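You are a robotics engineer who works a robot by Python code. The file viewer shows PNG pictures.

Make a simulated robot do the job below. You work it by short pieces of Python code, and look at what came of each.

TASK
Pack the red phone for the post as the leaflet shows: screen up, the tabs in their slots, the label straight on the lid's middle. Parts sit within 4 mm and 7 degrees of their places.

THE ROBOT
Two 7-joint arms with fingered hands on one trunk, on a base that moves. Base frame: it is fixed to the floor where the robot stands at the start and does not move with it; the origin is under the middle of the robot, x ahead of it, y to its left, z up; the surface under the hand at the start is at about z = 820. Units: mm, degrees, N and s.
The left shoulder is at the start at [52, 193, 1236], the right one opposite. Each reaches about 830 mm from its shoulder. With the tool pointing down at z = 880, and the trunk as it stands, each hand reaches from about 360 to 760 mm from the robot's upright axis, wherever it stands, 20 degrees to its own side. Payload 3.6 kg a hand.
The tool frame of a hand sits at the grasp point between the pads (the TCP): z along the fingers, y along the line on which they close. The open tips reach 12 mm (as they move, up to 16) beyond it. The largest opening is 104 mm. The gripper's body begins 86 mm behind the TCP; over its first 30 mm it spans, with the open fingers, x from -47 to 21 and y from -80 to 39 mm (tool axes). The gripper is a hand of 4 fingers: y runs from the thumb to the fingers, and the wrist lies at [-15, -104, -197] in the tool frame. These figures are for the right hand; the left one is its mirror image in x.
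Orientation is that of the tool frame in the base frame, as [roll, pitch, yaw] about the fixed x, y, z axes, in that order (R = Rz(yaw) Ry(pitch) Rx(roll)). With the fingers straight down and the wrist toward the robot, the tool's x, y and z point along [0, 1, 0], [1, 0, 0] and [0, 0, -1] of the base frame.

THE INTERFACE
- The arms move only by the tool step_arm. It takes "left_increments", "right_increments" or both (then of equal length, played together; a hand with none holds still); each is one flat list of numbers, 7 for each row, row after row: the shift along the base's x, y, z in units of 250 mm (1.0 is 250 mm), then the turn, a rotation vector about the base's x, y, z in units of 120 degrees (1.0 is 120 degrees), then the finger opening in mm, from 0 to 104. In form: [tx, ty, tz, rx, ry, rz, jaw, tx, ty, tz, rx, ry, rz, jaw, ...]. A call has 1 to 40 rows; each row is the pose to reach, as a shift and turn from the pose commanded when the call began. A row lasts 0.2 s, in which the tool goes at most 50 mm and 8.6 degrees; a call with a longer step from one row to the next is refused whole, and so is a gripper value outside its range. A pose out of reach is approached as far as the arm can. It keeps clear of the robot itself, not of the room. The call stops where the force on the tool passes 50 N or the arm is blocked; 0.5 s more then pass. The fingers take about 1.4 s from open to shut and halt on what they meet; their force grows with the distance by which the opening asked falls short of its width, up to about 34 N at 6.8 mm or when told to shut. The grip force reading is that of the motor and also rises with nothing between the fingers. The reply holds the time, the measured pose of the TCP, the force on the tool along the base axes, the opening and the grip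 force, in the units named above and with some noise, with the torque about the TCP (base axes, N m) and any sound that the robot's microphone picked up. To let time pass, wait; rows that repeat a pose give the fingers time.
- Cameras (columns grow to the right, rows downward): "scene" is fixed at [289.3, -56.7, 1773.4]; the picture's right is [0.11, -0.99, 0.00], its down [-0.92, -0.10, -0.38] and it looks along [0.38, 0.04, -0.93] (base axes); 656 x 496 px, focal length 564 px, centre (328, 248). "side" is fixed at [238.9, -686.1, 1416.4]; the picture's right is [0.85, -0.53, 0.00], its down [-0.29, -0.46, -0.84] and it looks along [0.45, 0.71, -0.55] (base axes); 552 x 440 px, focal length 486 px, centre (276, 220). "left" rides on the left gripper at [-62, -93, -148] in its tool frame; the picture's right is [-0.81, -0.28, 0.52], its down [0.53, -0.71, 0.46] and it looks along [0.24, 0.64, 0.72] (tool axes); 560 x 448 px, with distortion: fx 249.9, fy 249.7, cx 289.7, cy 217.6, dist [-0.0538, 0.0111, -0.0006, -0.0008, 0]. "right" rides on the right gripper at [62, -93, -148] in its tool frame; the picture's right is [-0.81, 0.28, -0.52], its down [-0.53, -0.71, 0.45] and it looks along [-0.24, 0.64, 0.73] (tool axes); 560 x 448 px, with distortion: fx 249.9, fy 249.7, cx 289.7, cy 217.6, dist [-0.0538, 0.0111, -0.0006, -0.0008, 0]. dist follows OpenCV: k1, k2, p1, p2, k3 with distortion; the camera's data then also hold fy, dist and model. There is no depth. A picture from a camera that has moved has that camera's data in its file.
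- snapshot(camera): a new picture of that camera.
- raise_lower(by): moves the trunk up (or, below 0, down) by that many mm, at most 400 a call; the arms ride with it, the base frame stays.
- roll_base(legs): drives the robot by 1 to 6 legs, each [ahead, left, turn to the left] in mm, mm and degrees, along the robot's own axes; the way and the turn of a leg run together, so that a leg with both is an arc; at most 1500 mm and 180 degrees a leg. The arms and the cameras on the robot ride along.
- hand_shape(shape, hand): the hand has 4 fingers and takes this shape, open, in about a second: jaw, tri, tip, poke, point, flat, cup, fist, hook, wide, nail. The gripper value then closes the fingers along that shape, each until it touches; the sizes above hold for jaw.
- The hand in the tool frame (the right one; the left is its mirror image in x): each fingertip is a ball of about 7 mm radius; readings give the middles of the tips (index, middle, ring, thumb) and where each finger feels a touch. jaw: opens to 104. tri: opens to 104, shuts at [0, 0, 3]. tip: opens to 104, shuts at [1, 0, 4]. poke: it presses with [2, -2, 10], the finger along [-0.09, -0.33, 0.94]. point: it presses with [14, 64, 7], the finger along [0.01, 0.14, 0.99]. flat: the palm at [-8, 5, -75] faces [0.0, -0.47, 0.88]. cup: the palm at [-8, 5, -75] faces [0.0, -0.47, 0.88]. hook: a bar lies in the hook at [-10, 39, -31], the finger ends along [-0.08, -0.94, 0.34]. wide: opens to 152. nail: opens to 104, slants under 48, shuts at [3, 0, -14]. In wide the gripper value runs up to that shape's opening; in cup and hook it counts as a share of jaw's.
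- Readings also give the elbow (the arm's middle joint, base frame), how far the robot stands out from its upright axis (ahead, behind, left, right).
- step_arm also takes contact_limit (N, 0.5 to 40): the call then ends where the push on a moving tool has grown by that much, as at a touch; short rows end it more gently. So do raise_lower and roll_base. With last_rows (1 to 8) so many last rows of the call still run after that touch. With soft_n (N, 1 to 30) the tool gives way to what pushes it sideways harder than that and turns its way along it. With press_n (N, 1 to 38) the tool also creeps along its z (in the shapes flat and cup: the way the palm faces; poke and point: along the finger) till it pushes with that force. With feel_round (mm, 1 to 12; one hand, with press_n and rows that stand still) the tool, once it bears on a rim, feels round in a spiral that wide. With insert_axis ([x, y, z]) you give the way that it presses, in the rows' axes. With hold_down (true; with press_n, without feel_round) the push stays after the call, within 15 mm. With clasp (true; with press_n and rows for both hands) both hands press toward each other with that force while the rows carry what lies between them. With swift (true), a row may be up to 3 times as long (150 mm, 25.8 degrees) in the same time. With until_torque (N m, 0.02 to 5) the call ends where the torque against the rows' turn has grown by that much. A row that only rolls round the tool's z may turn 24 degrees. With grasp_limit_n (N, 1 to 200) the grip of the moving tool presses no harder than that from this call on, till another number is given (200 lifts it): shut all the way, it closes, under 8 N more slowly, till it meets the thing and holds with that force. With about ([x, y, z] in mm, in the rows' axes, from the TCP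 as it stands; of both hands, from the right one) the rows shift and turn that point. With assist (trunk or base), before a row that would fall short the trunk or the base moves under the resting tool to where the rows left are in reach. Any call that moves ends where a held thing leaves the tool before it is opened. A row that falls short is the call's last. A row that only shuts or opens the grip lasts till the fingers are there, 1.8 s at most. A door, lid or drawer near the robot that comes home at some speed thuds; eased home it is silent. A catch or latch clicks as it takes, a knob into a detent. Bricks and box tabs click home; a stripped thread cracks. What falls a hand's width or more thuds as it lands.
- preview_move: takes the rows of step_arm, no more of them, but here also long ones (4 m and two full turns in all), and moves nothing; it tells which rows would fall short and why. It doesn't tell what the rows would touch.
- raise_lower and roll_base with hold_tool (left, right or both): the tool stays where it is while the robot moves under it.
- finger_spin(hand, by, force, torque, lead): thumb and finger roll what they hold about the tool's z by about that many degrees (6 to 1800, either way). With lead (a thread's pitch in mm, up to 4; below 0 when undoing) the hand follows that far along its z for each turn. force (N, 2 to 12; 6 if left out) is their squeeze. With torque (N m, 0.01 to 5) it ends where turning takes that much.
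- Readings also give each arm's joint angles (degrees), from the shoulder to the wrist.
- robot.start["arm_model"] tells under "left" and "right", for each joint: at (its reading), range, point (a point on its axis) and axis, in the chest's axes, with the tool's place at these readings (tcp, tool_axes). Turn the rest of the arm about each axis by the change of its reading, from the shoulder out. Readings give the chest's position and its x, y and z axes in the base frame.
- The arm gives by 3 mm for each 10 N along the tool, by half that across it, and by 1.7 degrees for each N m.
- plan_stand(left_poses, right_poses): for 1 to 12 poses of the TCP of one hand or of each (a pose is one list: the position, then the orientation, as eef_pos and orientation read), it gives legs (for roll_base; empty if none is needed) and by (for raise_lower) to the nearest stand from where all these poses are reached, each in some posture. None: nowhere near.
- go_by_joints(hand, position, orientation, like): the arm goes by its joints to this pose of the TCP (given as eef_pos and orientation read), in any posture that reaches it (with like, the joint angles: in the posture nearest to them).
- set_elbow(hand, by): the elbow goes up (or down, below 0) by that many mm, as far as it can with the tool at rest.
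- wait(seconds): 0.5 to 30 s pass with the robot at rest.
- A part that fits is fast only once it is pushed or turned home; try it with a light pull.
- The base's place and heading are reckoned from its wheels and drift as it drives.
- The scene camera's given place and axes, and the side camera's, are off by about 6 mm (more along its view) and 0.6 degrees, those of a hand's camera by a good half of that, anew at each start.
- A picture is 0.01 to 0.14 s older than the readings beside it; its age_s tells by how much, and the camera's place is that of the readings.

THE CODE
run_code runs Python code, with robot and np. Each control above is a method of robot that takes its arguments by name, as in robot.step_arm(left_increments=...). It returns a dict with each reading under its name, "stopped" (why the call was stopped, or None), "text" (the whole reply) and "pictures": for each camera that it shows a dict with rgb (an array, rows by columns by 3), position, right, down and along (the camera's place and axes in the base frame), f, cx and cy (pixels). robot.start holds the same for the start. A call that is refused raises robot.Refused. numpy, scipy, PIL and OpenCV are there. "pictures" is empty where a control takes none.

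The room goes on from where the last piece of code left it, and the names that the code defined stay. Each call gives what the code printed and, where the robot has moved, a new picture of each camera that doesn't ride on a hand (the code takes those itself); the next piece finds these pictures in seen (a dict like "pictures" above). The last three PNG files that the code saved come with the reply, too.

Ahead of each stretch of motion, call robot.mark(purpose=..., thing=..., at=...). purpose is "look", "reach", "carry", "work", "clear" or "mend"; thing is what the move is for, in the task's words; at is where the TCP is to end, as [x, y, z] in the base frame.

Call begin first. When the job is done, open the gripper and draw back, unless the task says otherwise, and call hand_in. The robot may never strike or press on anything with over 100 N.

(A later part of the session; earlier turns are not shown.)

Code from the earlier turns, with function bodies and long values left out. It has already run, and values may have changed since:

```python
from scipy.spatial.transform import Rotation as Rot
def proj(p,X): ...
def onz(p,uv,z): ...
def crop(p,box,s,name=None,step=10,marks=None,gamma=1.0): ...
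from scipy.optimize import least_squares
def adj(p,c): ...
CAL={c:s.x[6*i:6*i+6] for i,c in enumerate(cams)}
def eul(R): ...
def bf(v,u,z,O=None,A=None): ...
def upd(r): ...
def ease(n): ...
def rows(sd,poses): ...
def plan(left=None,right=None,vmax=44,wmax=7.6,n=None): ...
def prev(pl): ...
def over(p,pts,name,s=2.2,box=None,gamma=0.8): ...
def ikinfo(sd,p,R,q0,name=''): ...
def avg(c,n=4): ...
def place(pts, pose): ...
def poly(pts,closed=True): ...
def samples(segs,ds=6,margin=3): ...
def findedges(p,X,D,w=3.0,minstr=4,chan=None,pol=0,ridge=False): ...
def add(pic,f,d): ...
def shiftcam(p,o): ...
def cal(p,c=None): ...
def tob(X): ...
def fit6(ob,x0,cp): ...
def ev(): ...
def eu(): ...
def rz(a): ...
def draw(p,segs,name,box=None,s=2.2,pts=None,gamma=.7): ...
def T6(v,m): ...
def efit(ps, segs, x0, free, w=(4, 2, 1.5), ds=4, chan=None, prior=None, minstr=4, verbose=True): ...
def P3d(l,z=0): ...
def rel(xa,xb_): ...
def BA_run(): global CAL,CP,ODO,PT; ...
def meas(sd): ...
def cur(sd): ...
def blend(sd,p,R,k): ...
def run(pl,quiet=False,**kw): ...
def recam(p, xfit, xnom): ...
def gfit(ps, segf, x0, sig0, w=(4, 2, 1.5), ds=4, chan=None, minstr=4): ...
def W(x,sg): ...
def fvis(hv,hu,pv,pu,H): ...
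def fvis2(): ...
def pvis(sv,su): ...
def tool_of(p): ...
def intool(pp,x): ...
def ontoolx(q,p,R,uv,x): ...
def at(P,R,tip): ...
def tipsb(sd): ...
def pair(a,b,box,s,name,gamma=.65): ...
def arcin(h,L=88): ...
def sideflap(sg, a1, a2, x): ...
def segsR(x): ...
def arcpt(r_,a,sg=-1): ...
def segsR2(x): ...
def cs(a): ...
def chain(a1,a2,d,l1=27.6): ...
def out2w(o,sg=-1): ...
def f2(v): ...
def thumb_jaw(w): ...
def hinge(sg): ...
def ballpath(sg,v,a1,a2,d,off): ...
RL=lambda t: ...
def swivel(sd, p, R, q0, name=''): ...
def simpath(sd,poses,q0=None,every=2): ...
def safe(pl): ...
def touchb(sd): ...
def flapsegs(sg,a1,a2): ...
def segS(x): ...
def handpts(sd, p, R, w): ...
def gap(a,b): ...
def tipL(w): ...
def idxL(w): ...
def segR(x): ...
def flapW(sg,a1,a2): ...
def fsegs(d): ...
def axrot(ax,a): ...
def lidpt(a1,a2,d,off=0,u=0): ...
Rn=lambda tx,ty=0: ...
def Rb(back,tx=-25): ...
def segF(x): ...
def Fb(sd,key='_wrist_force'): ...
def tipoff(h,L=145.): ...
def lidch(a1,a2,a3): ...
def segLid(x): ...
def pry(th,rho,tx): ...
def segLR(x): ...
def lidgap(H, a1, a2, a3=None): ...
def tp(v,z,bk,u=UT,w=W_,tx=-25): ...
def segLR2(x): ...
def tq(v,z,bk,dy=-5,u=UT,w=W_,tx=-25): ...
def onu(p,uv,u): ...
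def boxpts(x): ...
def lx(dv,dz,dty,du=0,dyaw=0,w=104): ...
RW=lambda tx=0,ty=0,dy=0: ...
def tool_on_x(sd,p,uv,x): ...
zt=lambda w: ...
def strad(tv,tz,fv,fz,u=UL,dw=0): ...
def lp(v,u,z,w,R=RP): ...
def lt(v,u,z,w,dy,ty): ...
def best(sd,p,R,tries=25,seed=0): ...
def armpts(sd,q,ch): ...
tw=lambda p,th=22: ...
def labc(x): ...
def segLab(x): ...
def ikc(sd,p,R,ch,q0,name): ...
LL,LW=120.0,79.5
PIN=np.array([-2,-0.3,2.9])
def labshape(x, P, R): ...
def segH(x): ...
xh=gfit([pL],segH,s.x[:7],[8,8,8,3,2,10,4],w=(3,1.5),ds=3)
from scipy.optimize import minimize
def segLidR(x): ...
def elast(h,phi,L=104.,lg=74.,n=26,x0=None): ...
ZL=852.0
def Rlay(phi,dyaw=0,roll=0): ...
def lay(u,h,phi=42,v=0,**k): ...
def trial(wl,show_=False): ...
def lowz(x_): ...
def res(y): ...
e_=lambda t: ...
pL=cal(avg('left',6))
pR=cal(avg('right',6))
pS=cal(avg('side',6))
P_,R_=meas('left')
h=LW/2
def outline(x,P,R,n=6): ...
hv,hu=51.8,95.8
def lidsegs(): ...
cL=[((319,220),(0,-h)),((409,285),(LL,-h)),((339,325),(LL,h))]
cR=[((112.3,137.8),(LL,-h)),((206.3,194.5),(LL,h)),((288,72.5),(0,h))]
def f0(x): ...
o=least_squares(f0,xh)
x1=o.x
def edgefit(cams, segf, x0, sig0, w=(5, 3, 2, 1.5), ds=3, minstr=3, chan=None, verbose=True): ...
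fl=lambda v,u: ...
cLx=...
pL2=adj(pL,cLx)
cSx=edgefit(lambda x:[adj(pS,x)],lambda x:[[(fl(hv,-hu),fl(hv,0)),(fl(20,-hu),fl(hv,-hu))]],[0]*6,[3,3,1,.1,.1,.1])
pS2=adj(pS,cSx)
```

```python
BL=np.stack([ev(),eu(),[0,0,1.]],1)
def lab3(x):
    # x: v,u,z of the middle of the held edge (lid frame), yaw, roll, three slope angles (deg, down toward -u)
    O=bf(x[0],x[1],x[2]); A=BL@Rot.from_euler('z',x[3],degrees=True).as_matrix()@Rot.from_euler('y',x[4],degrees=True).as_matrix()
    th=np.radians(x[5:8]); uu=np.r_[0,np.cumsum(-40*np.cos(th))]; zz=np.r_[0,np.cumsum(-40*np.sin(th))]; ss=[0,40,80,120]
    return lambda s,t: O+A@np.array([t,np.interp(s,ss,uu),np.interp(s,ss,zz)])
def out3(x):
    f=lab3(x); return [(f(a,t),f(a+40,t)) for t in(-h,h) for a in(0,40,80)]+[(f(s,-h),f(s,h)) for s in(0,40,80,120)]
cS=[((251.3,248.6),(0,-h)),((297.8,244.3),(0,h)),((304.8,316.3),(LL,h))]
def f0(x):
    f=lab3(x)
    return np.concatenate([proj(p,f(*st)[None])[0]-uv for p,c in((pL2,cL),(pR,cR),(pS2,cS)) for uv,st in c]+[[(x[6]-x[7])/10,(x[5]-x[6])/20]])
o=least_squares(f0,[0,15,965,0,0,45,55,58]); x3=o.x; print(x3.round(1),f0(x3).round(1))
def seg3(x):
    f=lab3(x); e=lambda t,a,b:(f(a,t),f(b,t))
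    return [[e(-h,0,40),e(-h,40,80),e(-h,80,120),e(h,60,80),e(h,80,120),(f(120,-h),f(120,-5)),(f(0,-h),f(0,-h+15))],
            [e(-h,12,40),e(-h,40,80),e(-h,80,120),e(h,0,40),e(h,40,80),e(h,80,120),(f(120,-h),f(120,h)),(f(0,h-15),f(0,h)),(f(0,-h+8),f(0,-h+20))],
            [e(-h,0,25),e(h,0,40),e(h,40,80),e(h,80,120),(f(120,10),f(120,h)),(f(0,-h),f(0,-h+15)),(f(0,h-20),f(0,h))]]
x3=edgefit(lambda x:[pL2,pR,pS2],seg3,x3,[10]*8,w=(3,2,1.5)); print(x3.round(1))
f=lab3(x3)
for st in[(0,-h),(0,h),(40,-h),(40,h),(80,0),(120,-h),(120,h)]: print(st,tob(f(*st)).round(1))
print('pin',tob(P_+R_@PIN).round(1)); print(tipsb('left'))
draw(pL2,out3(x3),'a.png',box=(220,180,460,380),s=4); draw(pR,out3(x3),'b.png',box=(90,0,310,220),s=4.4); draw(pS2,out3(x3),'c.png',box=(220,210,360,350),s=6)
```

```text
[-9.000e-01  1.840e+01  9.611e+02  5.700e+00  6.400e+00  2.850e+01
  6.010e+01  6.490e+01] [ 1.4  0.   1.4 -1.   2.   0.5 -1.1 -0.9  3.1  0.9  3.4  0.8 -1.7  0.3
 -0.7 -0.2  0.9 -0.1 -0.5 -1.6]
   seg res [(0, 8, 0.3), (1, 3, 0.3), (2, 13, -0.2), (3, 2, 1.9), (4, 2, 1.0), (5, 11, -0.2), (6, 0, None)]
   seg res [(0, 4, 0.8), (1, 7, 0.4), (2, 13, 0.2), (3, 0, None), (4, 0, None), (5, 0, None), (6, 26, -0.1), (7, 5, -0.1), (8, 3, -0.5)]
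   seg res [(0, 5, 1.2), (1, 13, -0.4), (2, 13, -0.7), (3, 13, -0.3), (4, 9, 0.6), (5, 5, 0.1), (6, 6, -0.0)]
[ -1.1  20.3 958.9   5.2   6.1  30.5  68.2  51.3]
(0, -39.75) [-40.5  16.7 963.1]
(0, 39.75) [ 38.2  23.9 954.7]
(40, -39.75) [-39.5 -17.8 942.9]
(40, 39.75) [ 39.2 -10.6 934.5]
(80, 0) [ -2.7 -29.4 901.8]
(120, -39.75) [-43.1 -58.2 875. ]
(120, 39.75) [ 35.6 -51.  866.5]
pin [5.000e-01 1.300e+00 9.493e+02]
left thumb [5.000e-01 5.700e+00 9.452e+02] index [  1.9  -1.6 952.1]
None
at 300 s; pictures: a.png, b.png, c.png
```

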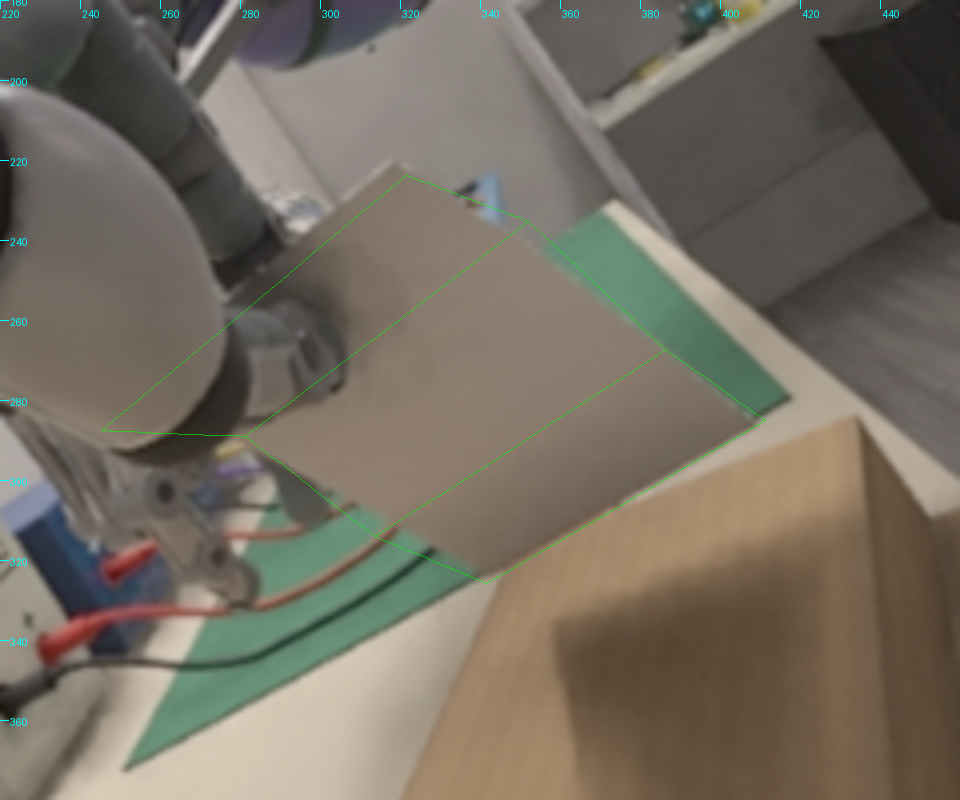

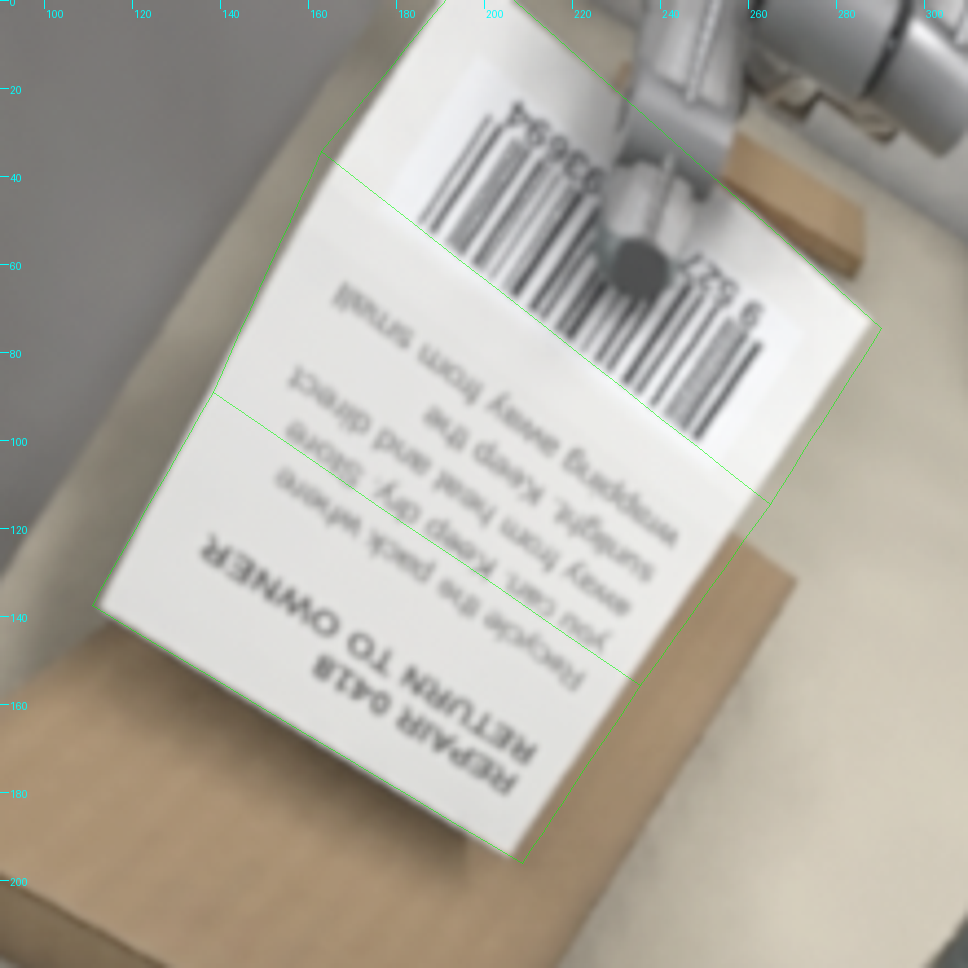

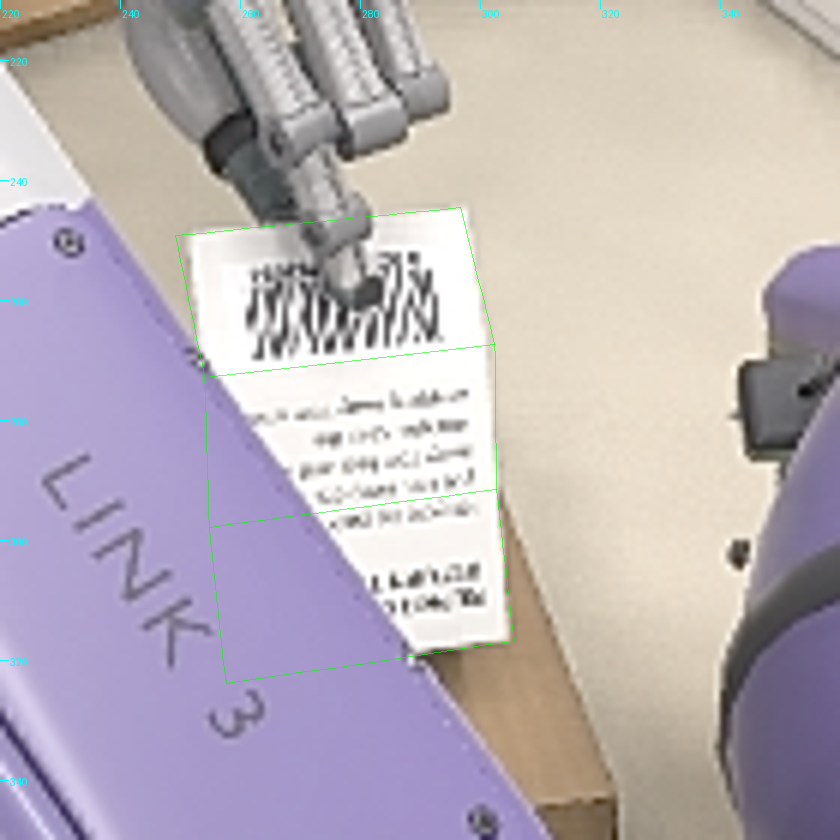

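```python
def lab3(x):
    O=bf(x[0],x[1],x[2]); A=BL@Rot.from_euler('z',x[3],degrees=True).as_matrix()@Rot.from_euler('y',x[4],degrees=True).as_matrix()
    L3=x[8]/3; th=np.radians(x[5:8]); uu=np.r_[0,np.cumsum(-L3*np.cos(th))]; zz=np.r_[0,np.cumsum(-L3*np.sin(th))]; ss=[0,40,80,120]
    return lambda s,t: O+A@np.array([t*x[9]/79.5,np.interp(s,ss,uu),np.interp(s,ss,zz)])
cL2=cL+[((352,238.5),(40,-h))]; cR2=cR+[((161.5,44),(40,-h)),((258,115),(40,h))]
def f0(x):
    f=lab3(x)
    return np.concatenate([proj(p,f(*st)[None])[0]-uv for p,c in((pL2,cL),(pR,cR),(pS2,cS)) for uv,st in c]+[[(x[6]-x[7]+3)/2,(x[5]-x[6]+12)/5]])
o=least_squares(f0,[0,15,965,0,0,45,55,58,120,79.5]); x3=o.x; np.set_printoptions(suppress=True); print(x3.round(1),f0(x3).round(1))
x3=edgefit(lambda x:[pL2,pR,pS2],seg3,x3,[10]*10,w=(3,2,1.5)); print(x3.round(1))
f=lab3(x3)
for st in[(0,-h),(0,h),(40,-h),(40,h),(80,0),(120,-h),(120,h)]: print(st,tob(f(*st)).round(1))
draw(pL2,out3(x3),'a.png',box=(220,180,460,380),s=4); draw(pR,out3(x3),'b.png',box=(90,0,310,220),s=4.4); draw(pS2,out3(x3),'c.png',box=(220,210,360,350),s=6)
```

```text
[ -0.7  15.9 961.6   5.6   6.3  43.2  55.2  58.2 114.7  76.6] [ 0.5  0.  -0.2 -0.5  3.  -0.7  0.6  0.1  1.4 -0.1  1.7  0.  -0.4  0.9
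 -1.   0.5  0.1 -0.  -0.  -0. ]
   seg res [(0, 9, -1.0), (1, 7, -0.4), (2, 12, -0.3), (3, 4, -0.5), (4, 7, -0.6), (5, 11, -0.0), (6, 4, -0.4)]
   seg res [(0, 8, -0.2), (1, 12, -0.2), (2, 12, -0.2), (3, 12, -0.4), (4, 12, -0.3), (5, 12, -0.1), (6, 25, -0.1), (7, 4, -0.8), (8, 2, -1.5)]
   seg res [(0, 7, 0.4), (1, 12, 0.9), (2, 12, 0.6), (3, 12, 0.7), (4, 8, 0.6), (5, 4, 0.6), (6, 6, 0.5)]
[ -1.   15.5 961.6   5.    6.2  43.1  58.3  56.6 115.6  76.1]
(0, -39.75) [-38.7  12.1 965.7]
(0, 39.75) [ 36.6  18.8 957.6]
(40, -39.75) [-39.1 -16.1 939.6]
(40, 39.75) [ 36.3  -9.5 931.4]
(80, 0) [ -3.1 -33.3 902.9]
(120, -39.75) [-42.4 -58.  875. ]
(120, 39.75) [ 33.  -51.4 866.8]
at 300 s; pictures: a.png, b.png, c.png
```

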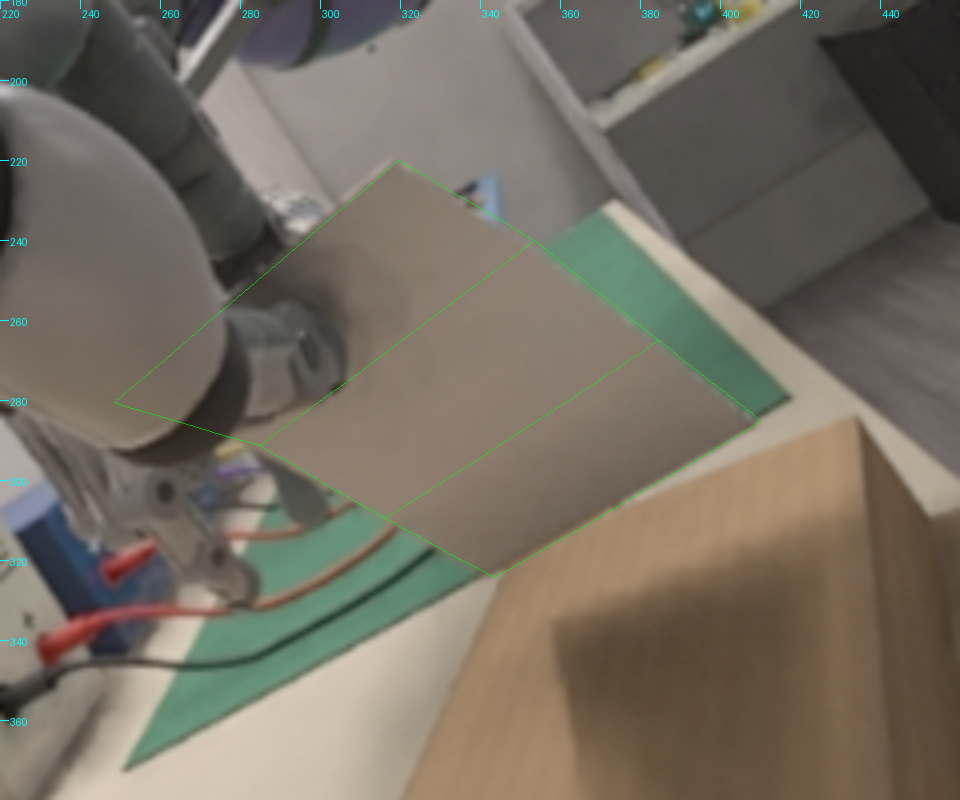

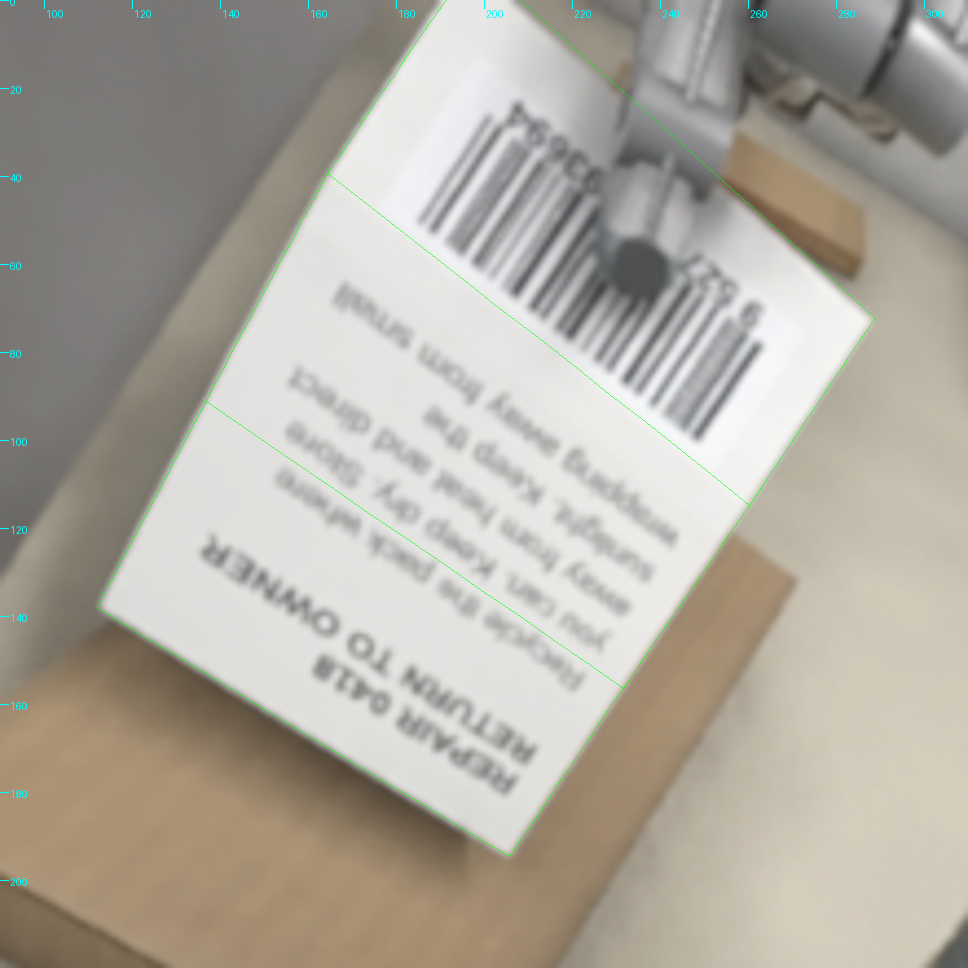

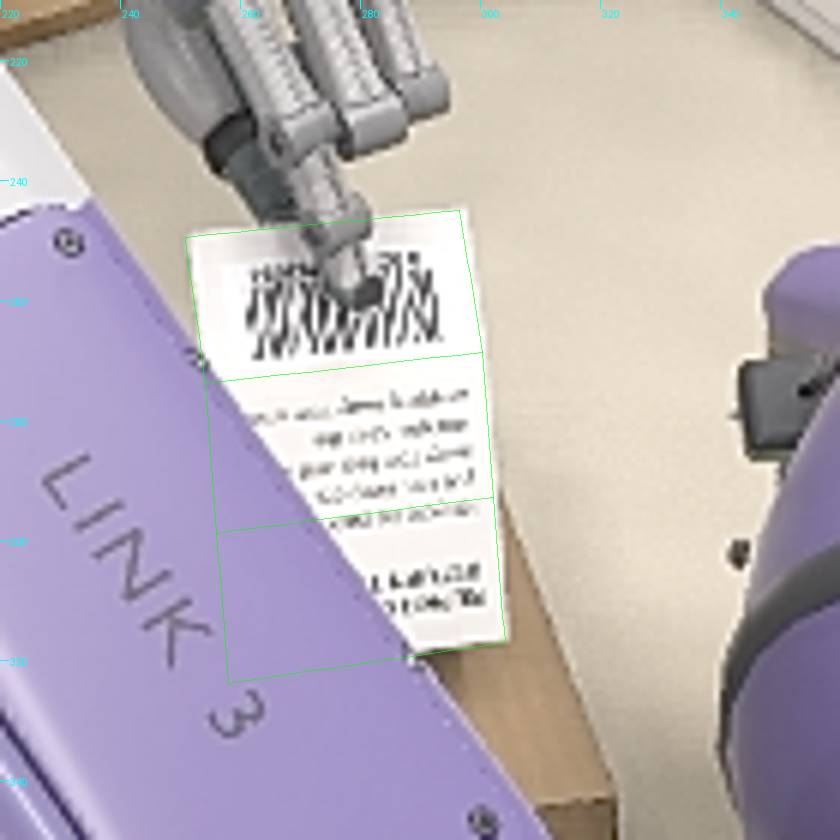

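```python
L3=115.6/3; HL=115.6/2
def grab(x):
    # label's first panel in the tool frame
    global QT,RT
    P,R=meas('left'); f=lab3(x); Q=f(20,0); a=f(20,10)-f(20,-10); a/=np.linalg.norm(a); z=f(40,0)-f(0,0); z/=np.linalg.norm(z)
    QT=R.T@(Q-P); RT=R.T@np.stack([a,np.cross(z,a),z],1)
grab(x3); print(QT.round(1),Rot.from_matrix(RT).as_rotvec(degrees=True).round(1))
def lay3(u,hh,phi=42,v=0,dyaw=0,roll=0,jaw=0):
    z=-np.cos(np.radians(phi))*eu()-np.sin(np.radians(phi))*np.array([0,0,1.]); x=ev()
    R=rz(dyaw)@axrot(eu(),roll)@np.stack([x,np.cross(z,x),z],1)@RT.T
    return (at(bf(v,u,ZL+hh),R,QT),R,jaw)
def st3(hh,phi,k=0.081):
    def geo(t):
        th=np.radians([phi,t[0],t[1]]); l=np.array([.5,1,1])*L3
        return np.cumsum(l*np.cos(th)),hh-np.cumsum(l*np.sin(th))
    def E(t):
        x,z=geo(t); return .5*k*np.radians(1)*((t[0]-phi)**2+(t[1]-t[0])**2)+((z[0]+z[1])/2+(z[1]+z[2])/2)/L3
    o=minimize(E,[20,10],constraints=dict(type='ineq',fun=lambda t:geo(t)[1][1:]/10),method='SLSQP',options=dict(ftol=1e-10,maxiter=500)); x,z=geo(o.x); return o.x,x[-1],z
for phi in(42,):
  for hh in(95,82,78,75,70,60,50,40,30,24,20,18):
    t,X,z=st3(hh,phi); print(phi,hh,t.round(1),'X',X.round(1),'z',z.round(1),'u',round(X-HL,1))
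p,R,_=lay3(35,20); print(eul(R),p.round(1),'cam',tob(p+R@[-62,-93,-148]).round(),'wrist',tob(p+R@[15,-104,-197]).round())
p,R,_=lay3(35,20,phi=32); print(eul(R),p.round(1),'cam',tob(p+R@[-62,-93,-148]).round(),'wrist',tob(p+R@[15,-104,-197]).round())
```

```text
[-3.7 -1.2  3. ] [  5.7 -13.4   1.2]
42 95 [55.6 58.8] X 56.0 z [82.1 50.3 17.3] u -1.8
42 82 [55.6 58.8] X 56.0 z [69.1 37.3  4.3] u -1.8
42 78 [55.6 58.8] X 56.0 z [65.1 33.3  0.3] u -1.8
42 75 [52.9 54.5] X 59.9 z [62.1 31.4  0. ] u 2.1
42 70 [48.3 47.3] X 66.1 z [57.1 28.3  0. ] u 8.3
42 60 [40.5 34.9] X 75.2 z [47.1 22.1  0. ] u 17.4
42 50 [33.7 24. ] X 81.5 z [37.1 15.7  0. ] u 23.7
42 40 [27.4 14.1] X 85.9 z [27.1  9.4  0. ] u 28.1
42 30 [21.3  4.6] X 88.6 z [17.1  3.1  0. ] u 30.8
42 24 [16.8 -0. ] X 89.7 z [11.1  0.   0. ] u 31.9
42 20 [10.6 -0. ] X 90.7 z [7.1 0.  0. ] u 32.9
42 18 [ 7.6 -0. ] X 91.0 z [5.1 0.  0. ] u 33.2
[np.float64(125.51), np.float64(-7.44), np.float64(-8.59)] [ 578.2 -134.2  875.1] cam [-93. 196. 877.] wrist [-29. 256. 907.]
[np.float64(115.66), np.float64(-5.4), np.float64(-7.48)] [ 578.4 -133.7  874.7] cam [-93. 195. 849.] wrist [-29. 259. 868.]
at 300 s; pictures: none, as the robot has not moved
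```

```python
t1=lay3(-2.3,83.5)
pl=safe(plan(left=[t1],vmax=10,wmax=2.5))
dn=plan(left=[t1]+[lay3(u_,h_) for h_,u_ in((75,2.1),(70,8.3),(60,17.4),(50,23.7),(40,28.1),(30,30.8),(20,32.9))],vmax=10,wmax=2.5)['left']
o=simpath('left',dn,every=4)
robot.mark(purpose='carry',thing='label',at=[round(float(a)) for a in t1[0]])
r=run(pl)
def look3(x0,sig=[10]*8+[1,1],seg=None,names=('a.png','b.png'),w=(5,3,2,1.5)):
    global pL,pR,pL2,pS2
    pL=cal(avg('left',5)); pR=cal(avg('right',5)); pS2=adj(cal(avg('side',4)),cSx)
    c=edgefit(lambda x:[adj(pL,x)],lambda x:[[(fl(hv,-70),fl(hv,20)),(fl(-hv,-hu),fl(-hv,40)),(fl(-hv,-hu),fl(-25,-hu))]],cLx,[1.5,1.5,1.5,.2,.2,.2]); print(c.round(2)); pL2=adj(pL,c)
def pred3(th2,th3):
    P,R=meas('left'); Q=P+R@QT; A=BL.T@R@RT; a=A[:,0]; z=A[:,2]
    yaw=np.degrees(np.arctan2(a[1],a[0])); roll=-np.degrees(np.arcsin(a[2])); A0=Rot.from_euler('z',yaw,degrees=True).as_matrix()@Rot.from_euler('y',roll,degrees=True).as_matrix(); zz=A0.T@z
    O=tob(Q)-z*L3/2
    return np.r_[O,yaw,roll,np.degrees(np.arctan2(-zz[2],-zz[1])),th2,th3,115.6,76.1]
look3(None); xp=pred3(57.5,57); print(xp.round(1))
x3=edgefit(lambda x:[pL2,pR,pS2],seg3,xp,[10]*8+[1,1],w=(5,3,2,1.5)); print(x3.round(1))
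f=lab3(x3)
for st in[(0,-h),(0,h),(120,-h),(120,h)]: print(st,tob(f(*st)).round(1))
draw(pL2,out3(x3)+lidsegs(),'a.png',box=(220,180,480,400),s=4); draw(pR,out3(x3)+lidsegs(),'b.png',box=(50,0,310,270),s=3.8)
```

```text
left elbow y max 137 err 0.0 q end [ 51.  -0. -46.  72. 112. -81. -94.]
    0 [ 50.   2. -46.  79. 110. -76. -84.] 0.0 [320. 136. 975.]
    4 [ 52.  -0. -45.  69. 112. -82. -96.] 0.0 [332. 126. 980.]
    8 [  53.   -1.  -45.   59.  113.  -87. -104.] 0.0 [341. 126. 986.]
    11 [  54.   -2.  -45.   52.  113.  -89. -109.] 0.0 [347. 121. 989.]
t 301.3 stopped None
  left [566.0, -169.1, 938.3] [125.4, -7.5, -8.8] F [-0.6, 0.0, 0.6] M [0.0, -0.02, 0.01] w 1.2 9.7 
     q [51.5, -0.7, -45.5, 71.0, 111.7, -81.5, -94.3] elb [330.1, 127.4, 979.2] tips [[-1.4, 3.8, 3.7], [9.4, -3.7, -58.2], [25.4, -3.5, -65.2], [-0.9, -6.2, 2.1]]
  > left_touch: [[-1.0, -0.5, 4.0], -, -, [-1.9, -1.1, 3.4]]
  > left joints allow a turn about the tool's z of: [100.0, -230.0]
  > stops so far: 1
   seg res [(0, 28, 0.0), (1, 45, -0.0), (2, 8, 0.1)]
[-2.11 -0.39 -2.05 -0.32 -0.24  0.23]
[  0.3  12.3 948.   -0.2  -0.1  41.9  57.5  57.  115.6  76.1]
   seg res [(0, 10, -1.1), (1, 9, -1.1), (2, 9, -1.4), (3, 4, -1.2), (4, 8, -0.6), (5, 11, -0.1), (6, 4, -0.6)]
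   seg res [(0, 8, -0.4), (1, 12, -0.2), (2, 12, -0.6), (3, 12, -0.5), (4, 12, -0.3), (5, 12, -0.1), (6, 25, -0.1), (7, 4, -0.4), (8, 3, -1.1)]
   seg res [(0, 8, 0.0), (1, 12, 0.8), (2, 12, 0.4), (3, 12, 0.6), (4, 8, 0.5), (5, 4, 0.7), (6, 6, 0.4)]
[  0.7  11.9 947.1   0.4   0.3  40.7  57.8  58.4 115.8  75.5]
(0, -39.75) [-37.1  11.6 947.3]
(0, 39.75) [ 38.5  12.1 946.9]
(120, -39.75) [-37.1 -58.4 856.6]
(120, 39.75) [ 38.4 -58.  856.2]
at 301 s; pictures: scene, side, a.png, b.png
```

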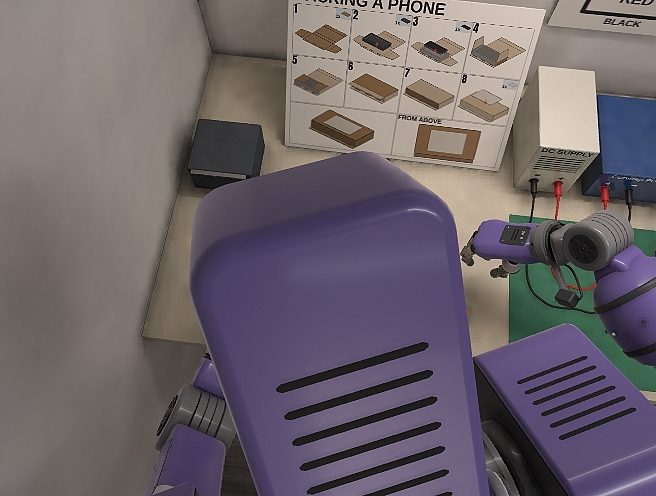

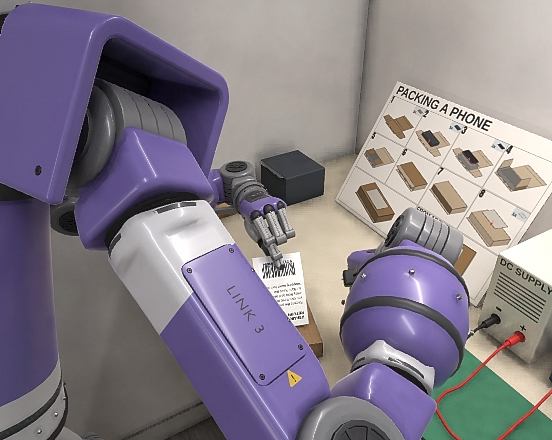

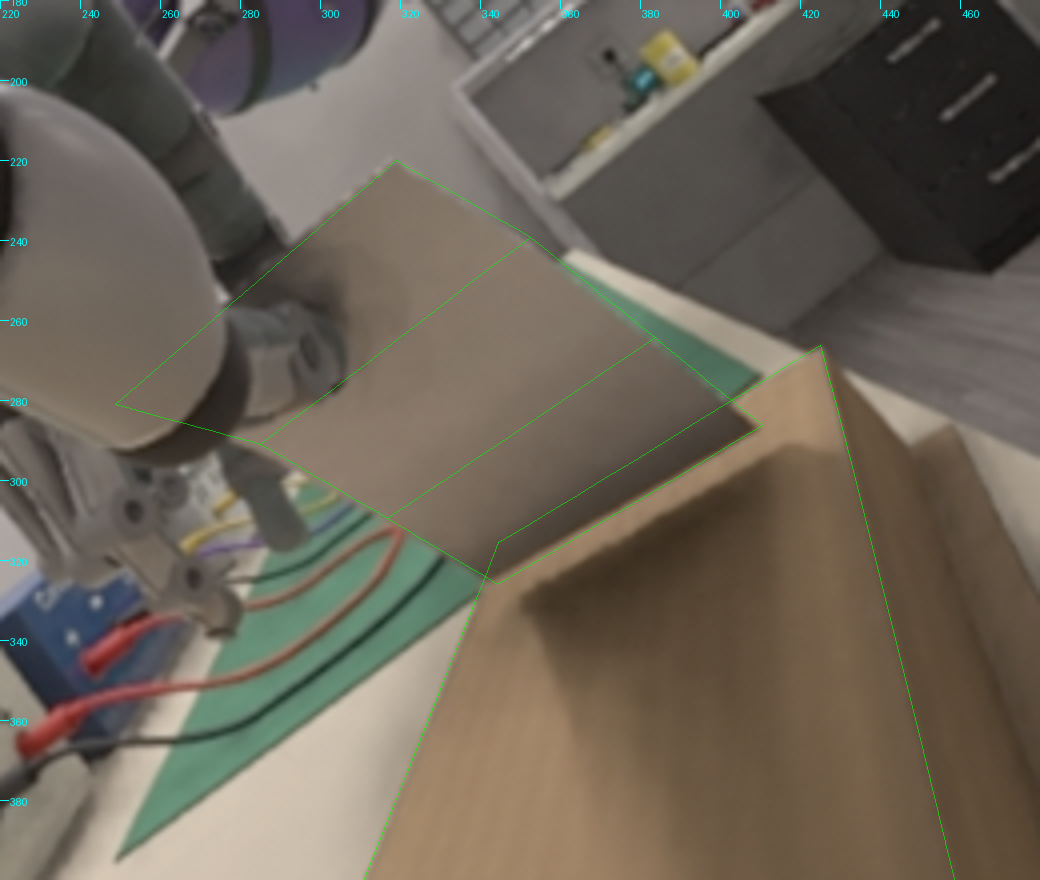

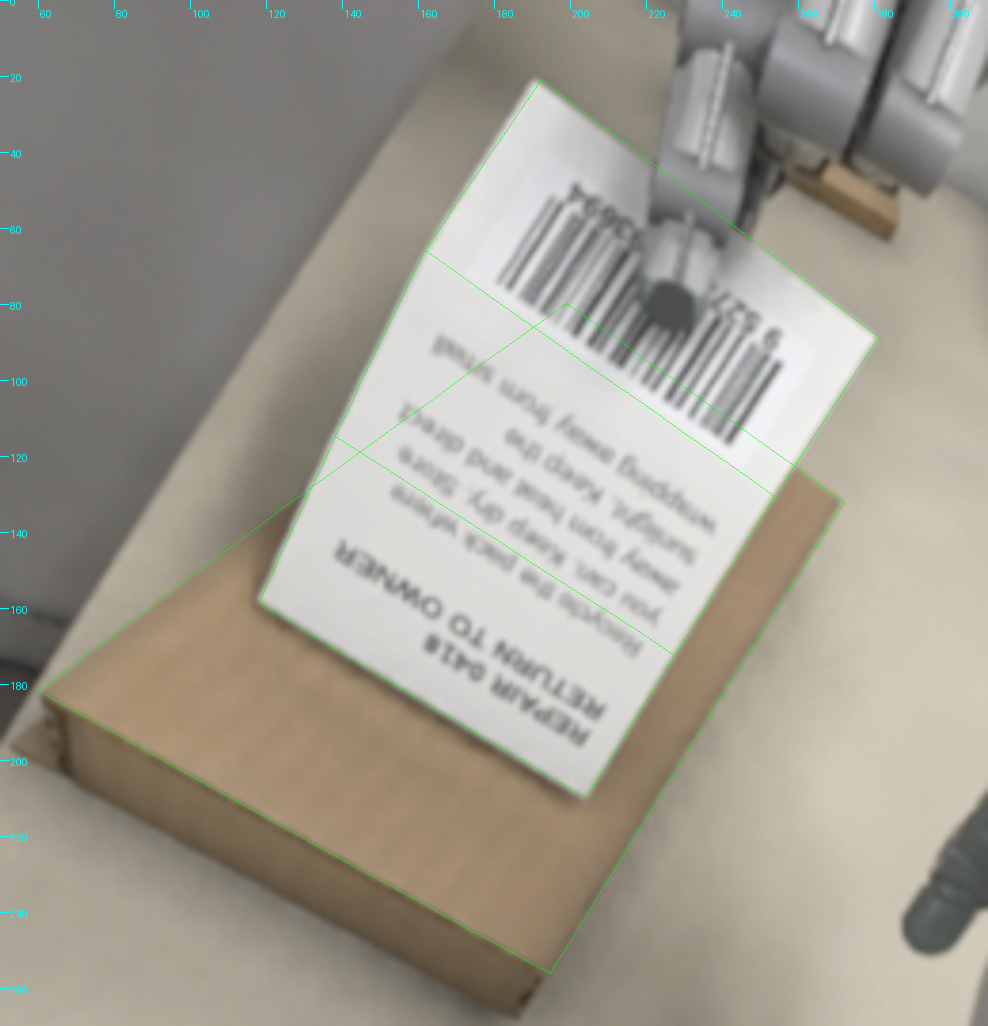

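```python
grab(x3); print(QT.round(1),Rot.from_matrix(RT).as_rotvec(degrees=True).round(1))
print([j['range'] for j in robot.start['arm_model']['left']['joints']] if 'joints' in robot.start['arm_model']['left'] else robot.start['arm_model']['left'])
way=[lay3(u_,h_,phi=ph) for h_,u_,ph in((78.5,-1.6,41),(75,2.3,41),(70,8.5,41),(60,17.6,41),(50,24,41),(40,28.4,41),(30,31,41),(21,32.9,41))]
pl=safe(plan(left=way,vmax=7,wmax=2.5)); print(len(pl['left']))
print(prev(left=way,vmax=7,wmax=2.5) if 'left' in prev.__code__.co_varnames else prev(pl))
```

```text
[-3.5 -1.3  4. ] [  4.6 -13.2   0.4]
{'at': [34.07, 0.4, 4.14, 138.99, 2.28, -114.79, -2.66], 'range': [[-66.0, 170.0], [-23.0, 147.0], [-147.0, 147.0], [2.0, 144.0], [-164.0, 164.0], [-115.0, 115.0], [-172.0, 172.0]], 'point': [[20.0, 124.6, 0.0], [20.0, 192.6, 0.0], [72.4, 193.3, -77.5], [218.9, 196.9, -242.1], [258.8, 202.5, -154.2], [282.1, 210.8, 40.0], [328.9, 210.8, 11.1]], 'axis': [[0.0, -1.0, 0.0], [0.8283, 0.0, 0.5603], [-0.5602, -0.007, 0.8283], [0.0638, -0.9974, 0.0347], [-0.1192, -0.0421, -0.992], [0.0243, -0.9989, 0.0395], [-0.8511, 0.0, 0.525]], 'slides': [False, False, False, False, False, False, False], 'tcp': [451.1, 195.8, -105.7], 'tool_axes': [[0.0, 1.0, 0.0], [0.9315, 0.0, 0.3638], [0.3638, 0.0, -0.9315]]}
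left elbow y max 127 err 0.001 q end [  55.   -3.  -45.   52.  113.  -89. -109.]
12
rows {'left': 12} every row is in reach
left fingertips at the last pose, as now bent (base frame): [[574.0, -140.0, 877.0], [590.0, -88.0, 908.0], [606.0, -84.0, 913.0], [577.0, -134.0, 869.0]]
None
at 301 s; pictures: scene, side
```

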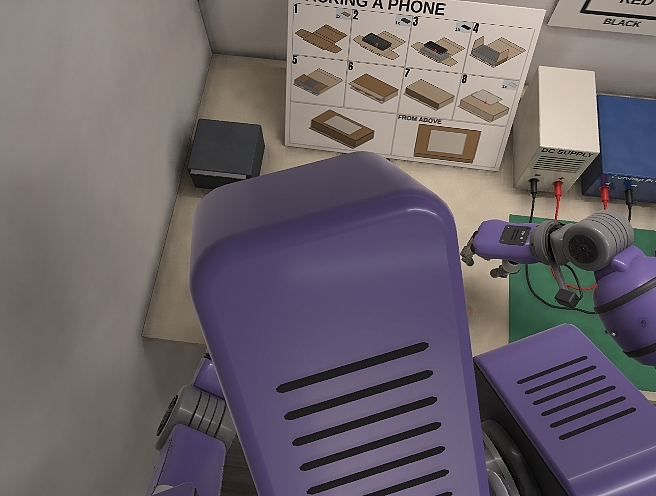

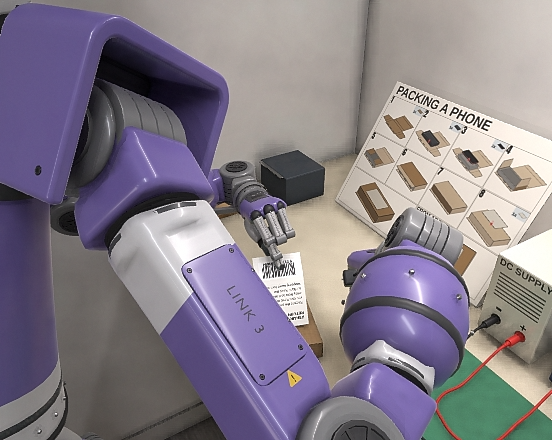

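```python
robot.mark(purpose='carry',thing='label',at=[round(float(a)) for a in way[-1][0]])
r=run(pl,contact_limit=4)
pL=cal(avg('left',5)); pR=cal(avg('right',5)); pS2=adj(cal(avg('side',4)),cSx); pL2=adj(pL,cLx)
xp=pred3(12,0); print(xp.round(1))
draw(pL2,out3(xp)+lidsegs(),'a.png',box=(220,140,480,400),s=3.8); draw(pR,out3(xp)+lidsegs(),'b.png',box=(50,20,310,270),s=3.8); crop(pR,(50,20,310,270),3.8,'c.png',step=20,gamma=1.6)
```

```text
t 304.8 stopped None
  left [577.2, -136.4, 875.1] [125.4, -7.9, -8.9] F [-0.9, 0.0, -0.2] M [0.01, 0.02, -0.01] w 1.6 9.8 
     q [56.0, -1.2, -48.6, 51.6, 117.2, -87.2, -109.8] elb [349.4, 130.5, 991.3] tips [[-1.4, 3.8, 3.7], [9.4, -3.7, -58.2], [25.4, -3.5, -65.2], [-0.9, -6.2, 2.1]]
  > left_touch: [[-0.9, 0.2, 2.8], -, -, [-1.9, -1.3, 2.5]]
  > left joints allow a turn about the tool's z of: [70.0, -70.0]
  > stops so far: 1
[  0.1  46.4 883.9   0.3  -0.1  40.8  12.    0.  115.6  76.1]
at 305 s; pictures: scene, side, a.png, b.png, c.png
```

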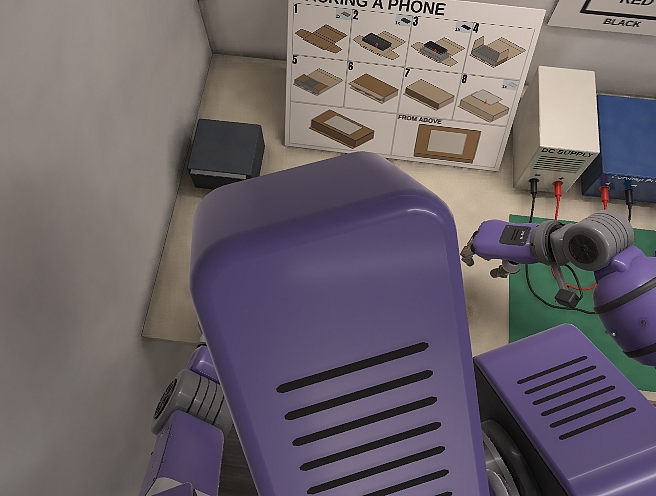

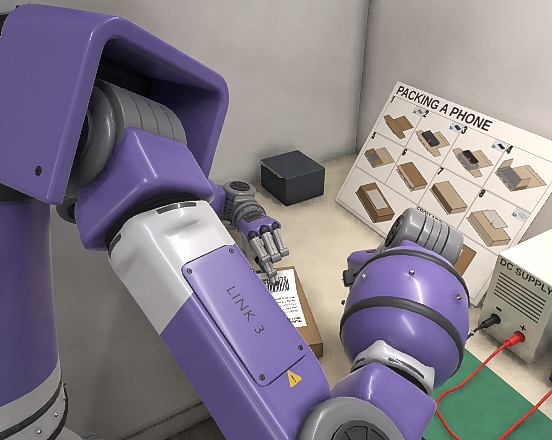

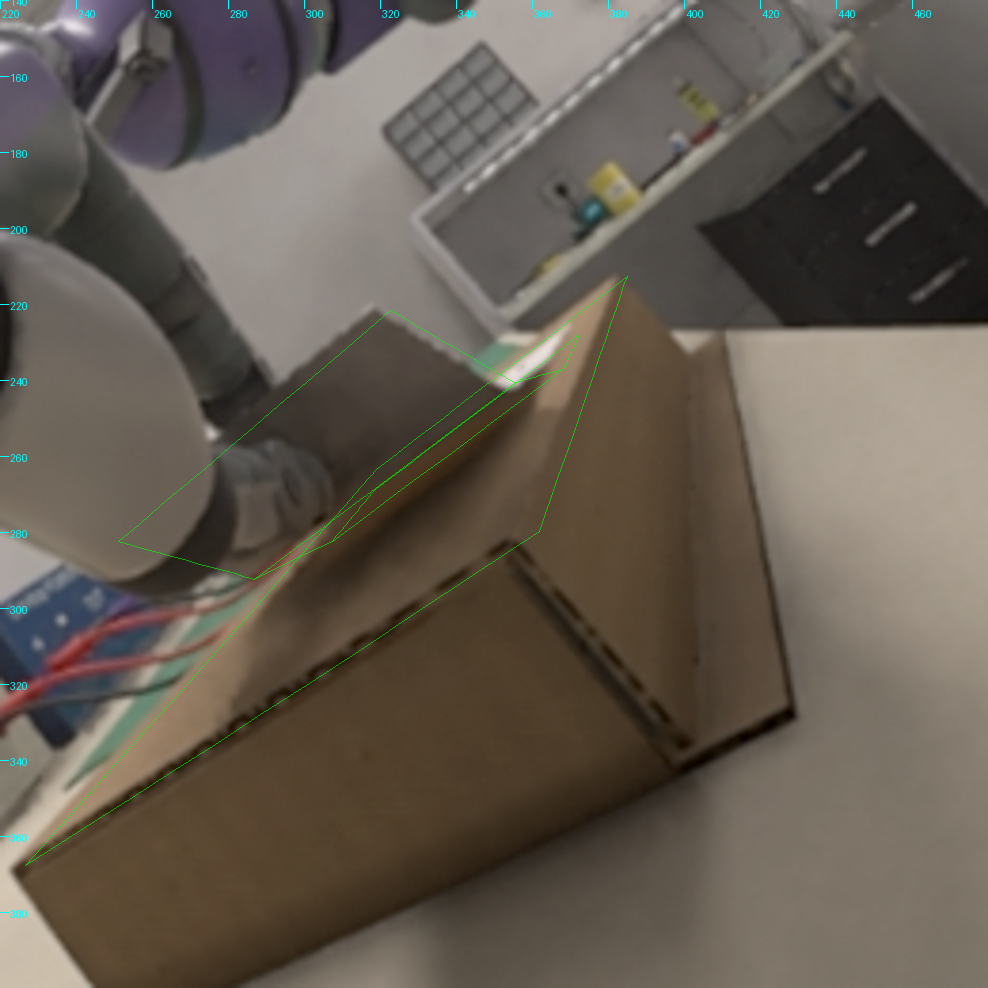

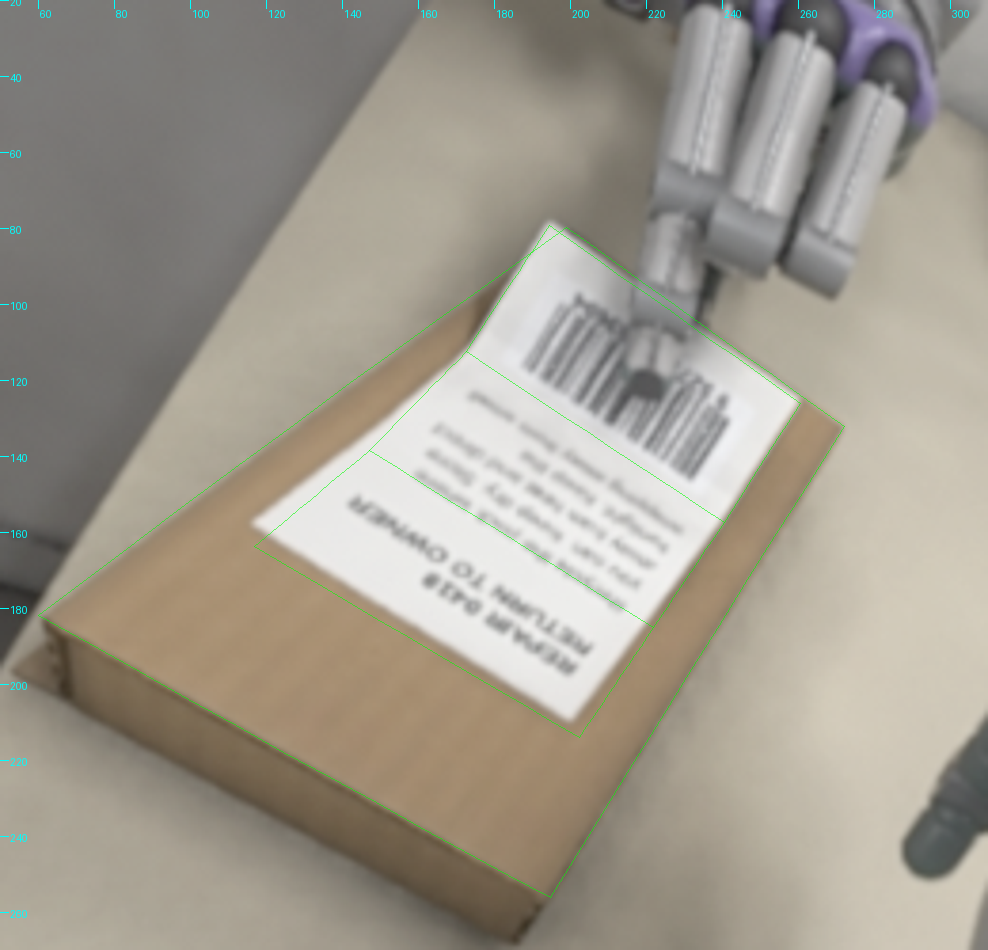

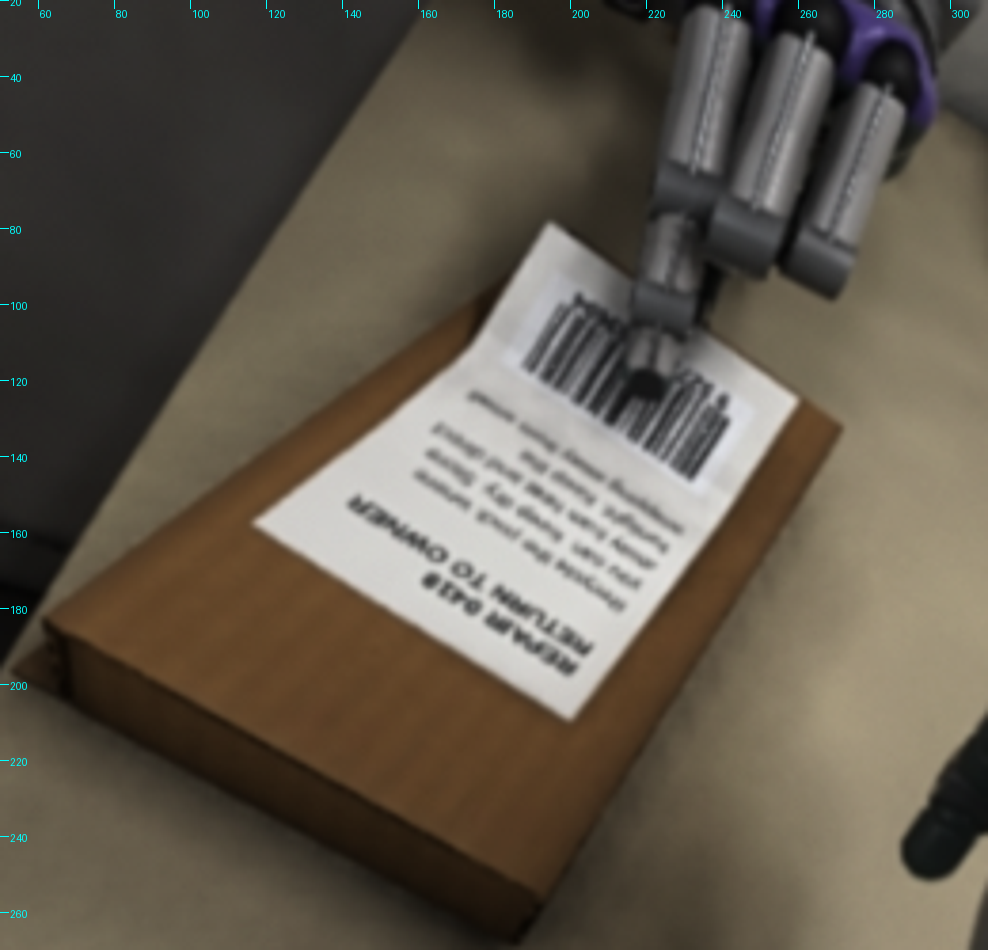

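```python
crop(pL,(330,195,410,295),10,'a.png',step=10,gamma=.8)
crop(pS2,(255,255,335,365),9,'c.png',step=10,gamma=1.3)
def seg3b(x):
    f=lab3(x); e=lambda t,a,b:(f(a,t),f(b,t))
    return [[e(-h,0,40),e(-h,40,80),e(-h,80,120),e(h,0,40),e(h,40,80),e(h,80,120),(f(120,-h),f(120,h)),(f(0,h-15),f(0,h)),(f(0,-h),f(0,-h+20))]]
xr=edgefit(lambda x:[pR],seg3b,xp+[0,0,0,0,0,0,0,-4,0,0],[3,3,3,2,2,4,10,10,.5,.5],w=(6,4,2,1.5)); print(xr.round(1))
f=lab3(xr)
for st in[(0,-h),(0,h),(40,0),(80,0),(120,-h),(120,h)]: print(st,tob(f(*st)).round(1))
draw(pR,out3(xr)+lidsegs(),'b.png',box=(50,60,290,270),s=4.2)
for uv in((116,157.5),(200,210)):
    print([tob(onz(pR,uv,z)).round(1) for z in(852,853,855)])
```

```text
seg res [(0, 12, -0.0), (1, 12, 0.0), (2, 12, -0.0), (3, 12, -0.0), (4, 12, 0.0), (5, 12, -0.0), (6, 25, -0.0), (7, 4, 0.1), (8, 6, -0.0)]
[ -0.5  46.3 885.   -1.5  -0.9  46.2   6.3  -0.1 115.5  76.4]
(0, -39.75) [-38.6  47.2 884.4]
(0, 39.75) [ 37.7  45.3 885.6]
(40, 0) [ -0.7  19.6 857.2]
(80, 0) [ -1.7 -18.6 852.9]
(120, -39.75) [-40.8 -56.1 852.4]
(120, 39.75) [ 35.5 -58.1 853.6]
[array([-41.1, -55.5, 852. ]), array([-40.6, -56.1, 853. ]), array([-39.7, -57.4, 855. ])]
[array([ 35.2, -57.4, 852. ]), array([ 35.3, -58. , 853. ]), array([ 35.4, -59.3, 855. ])]
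at 305 s; pictures: a.png, c.png, b.png
```

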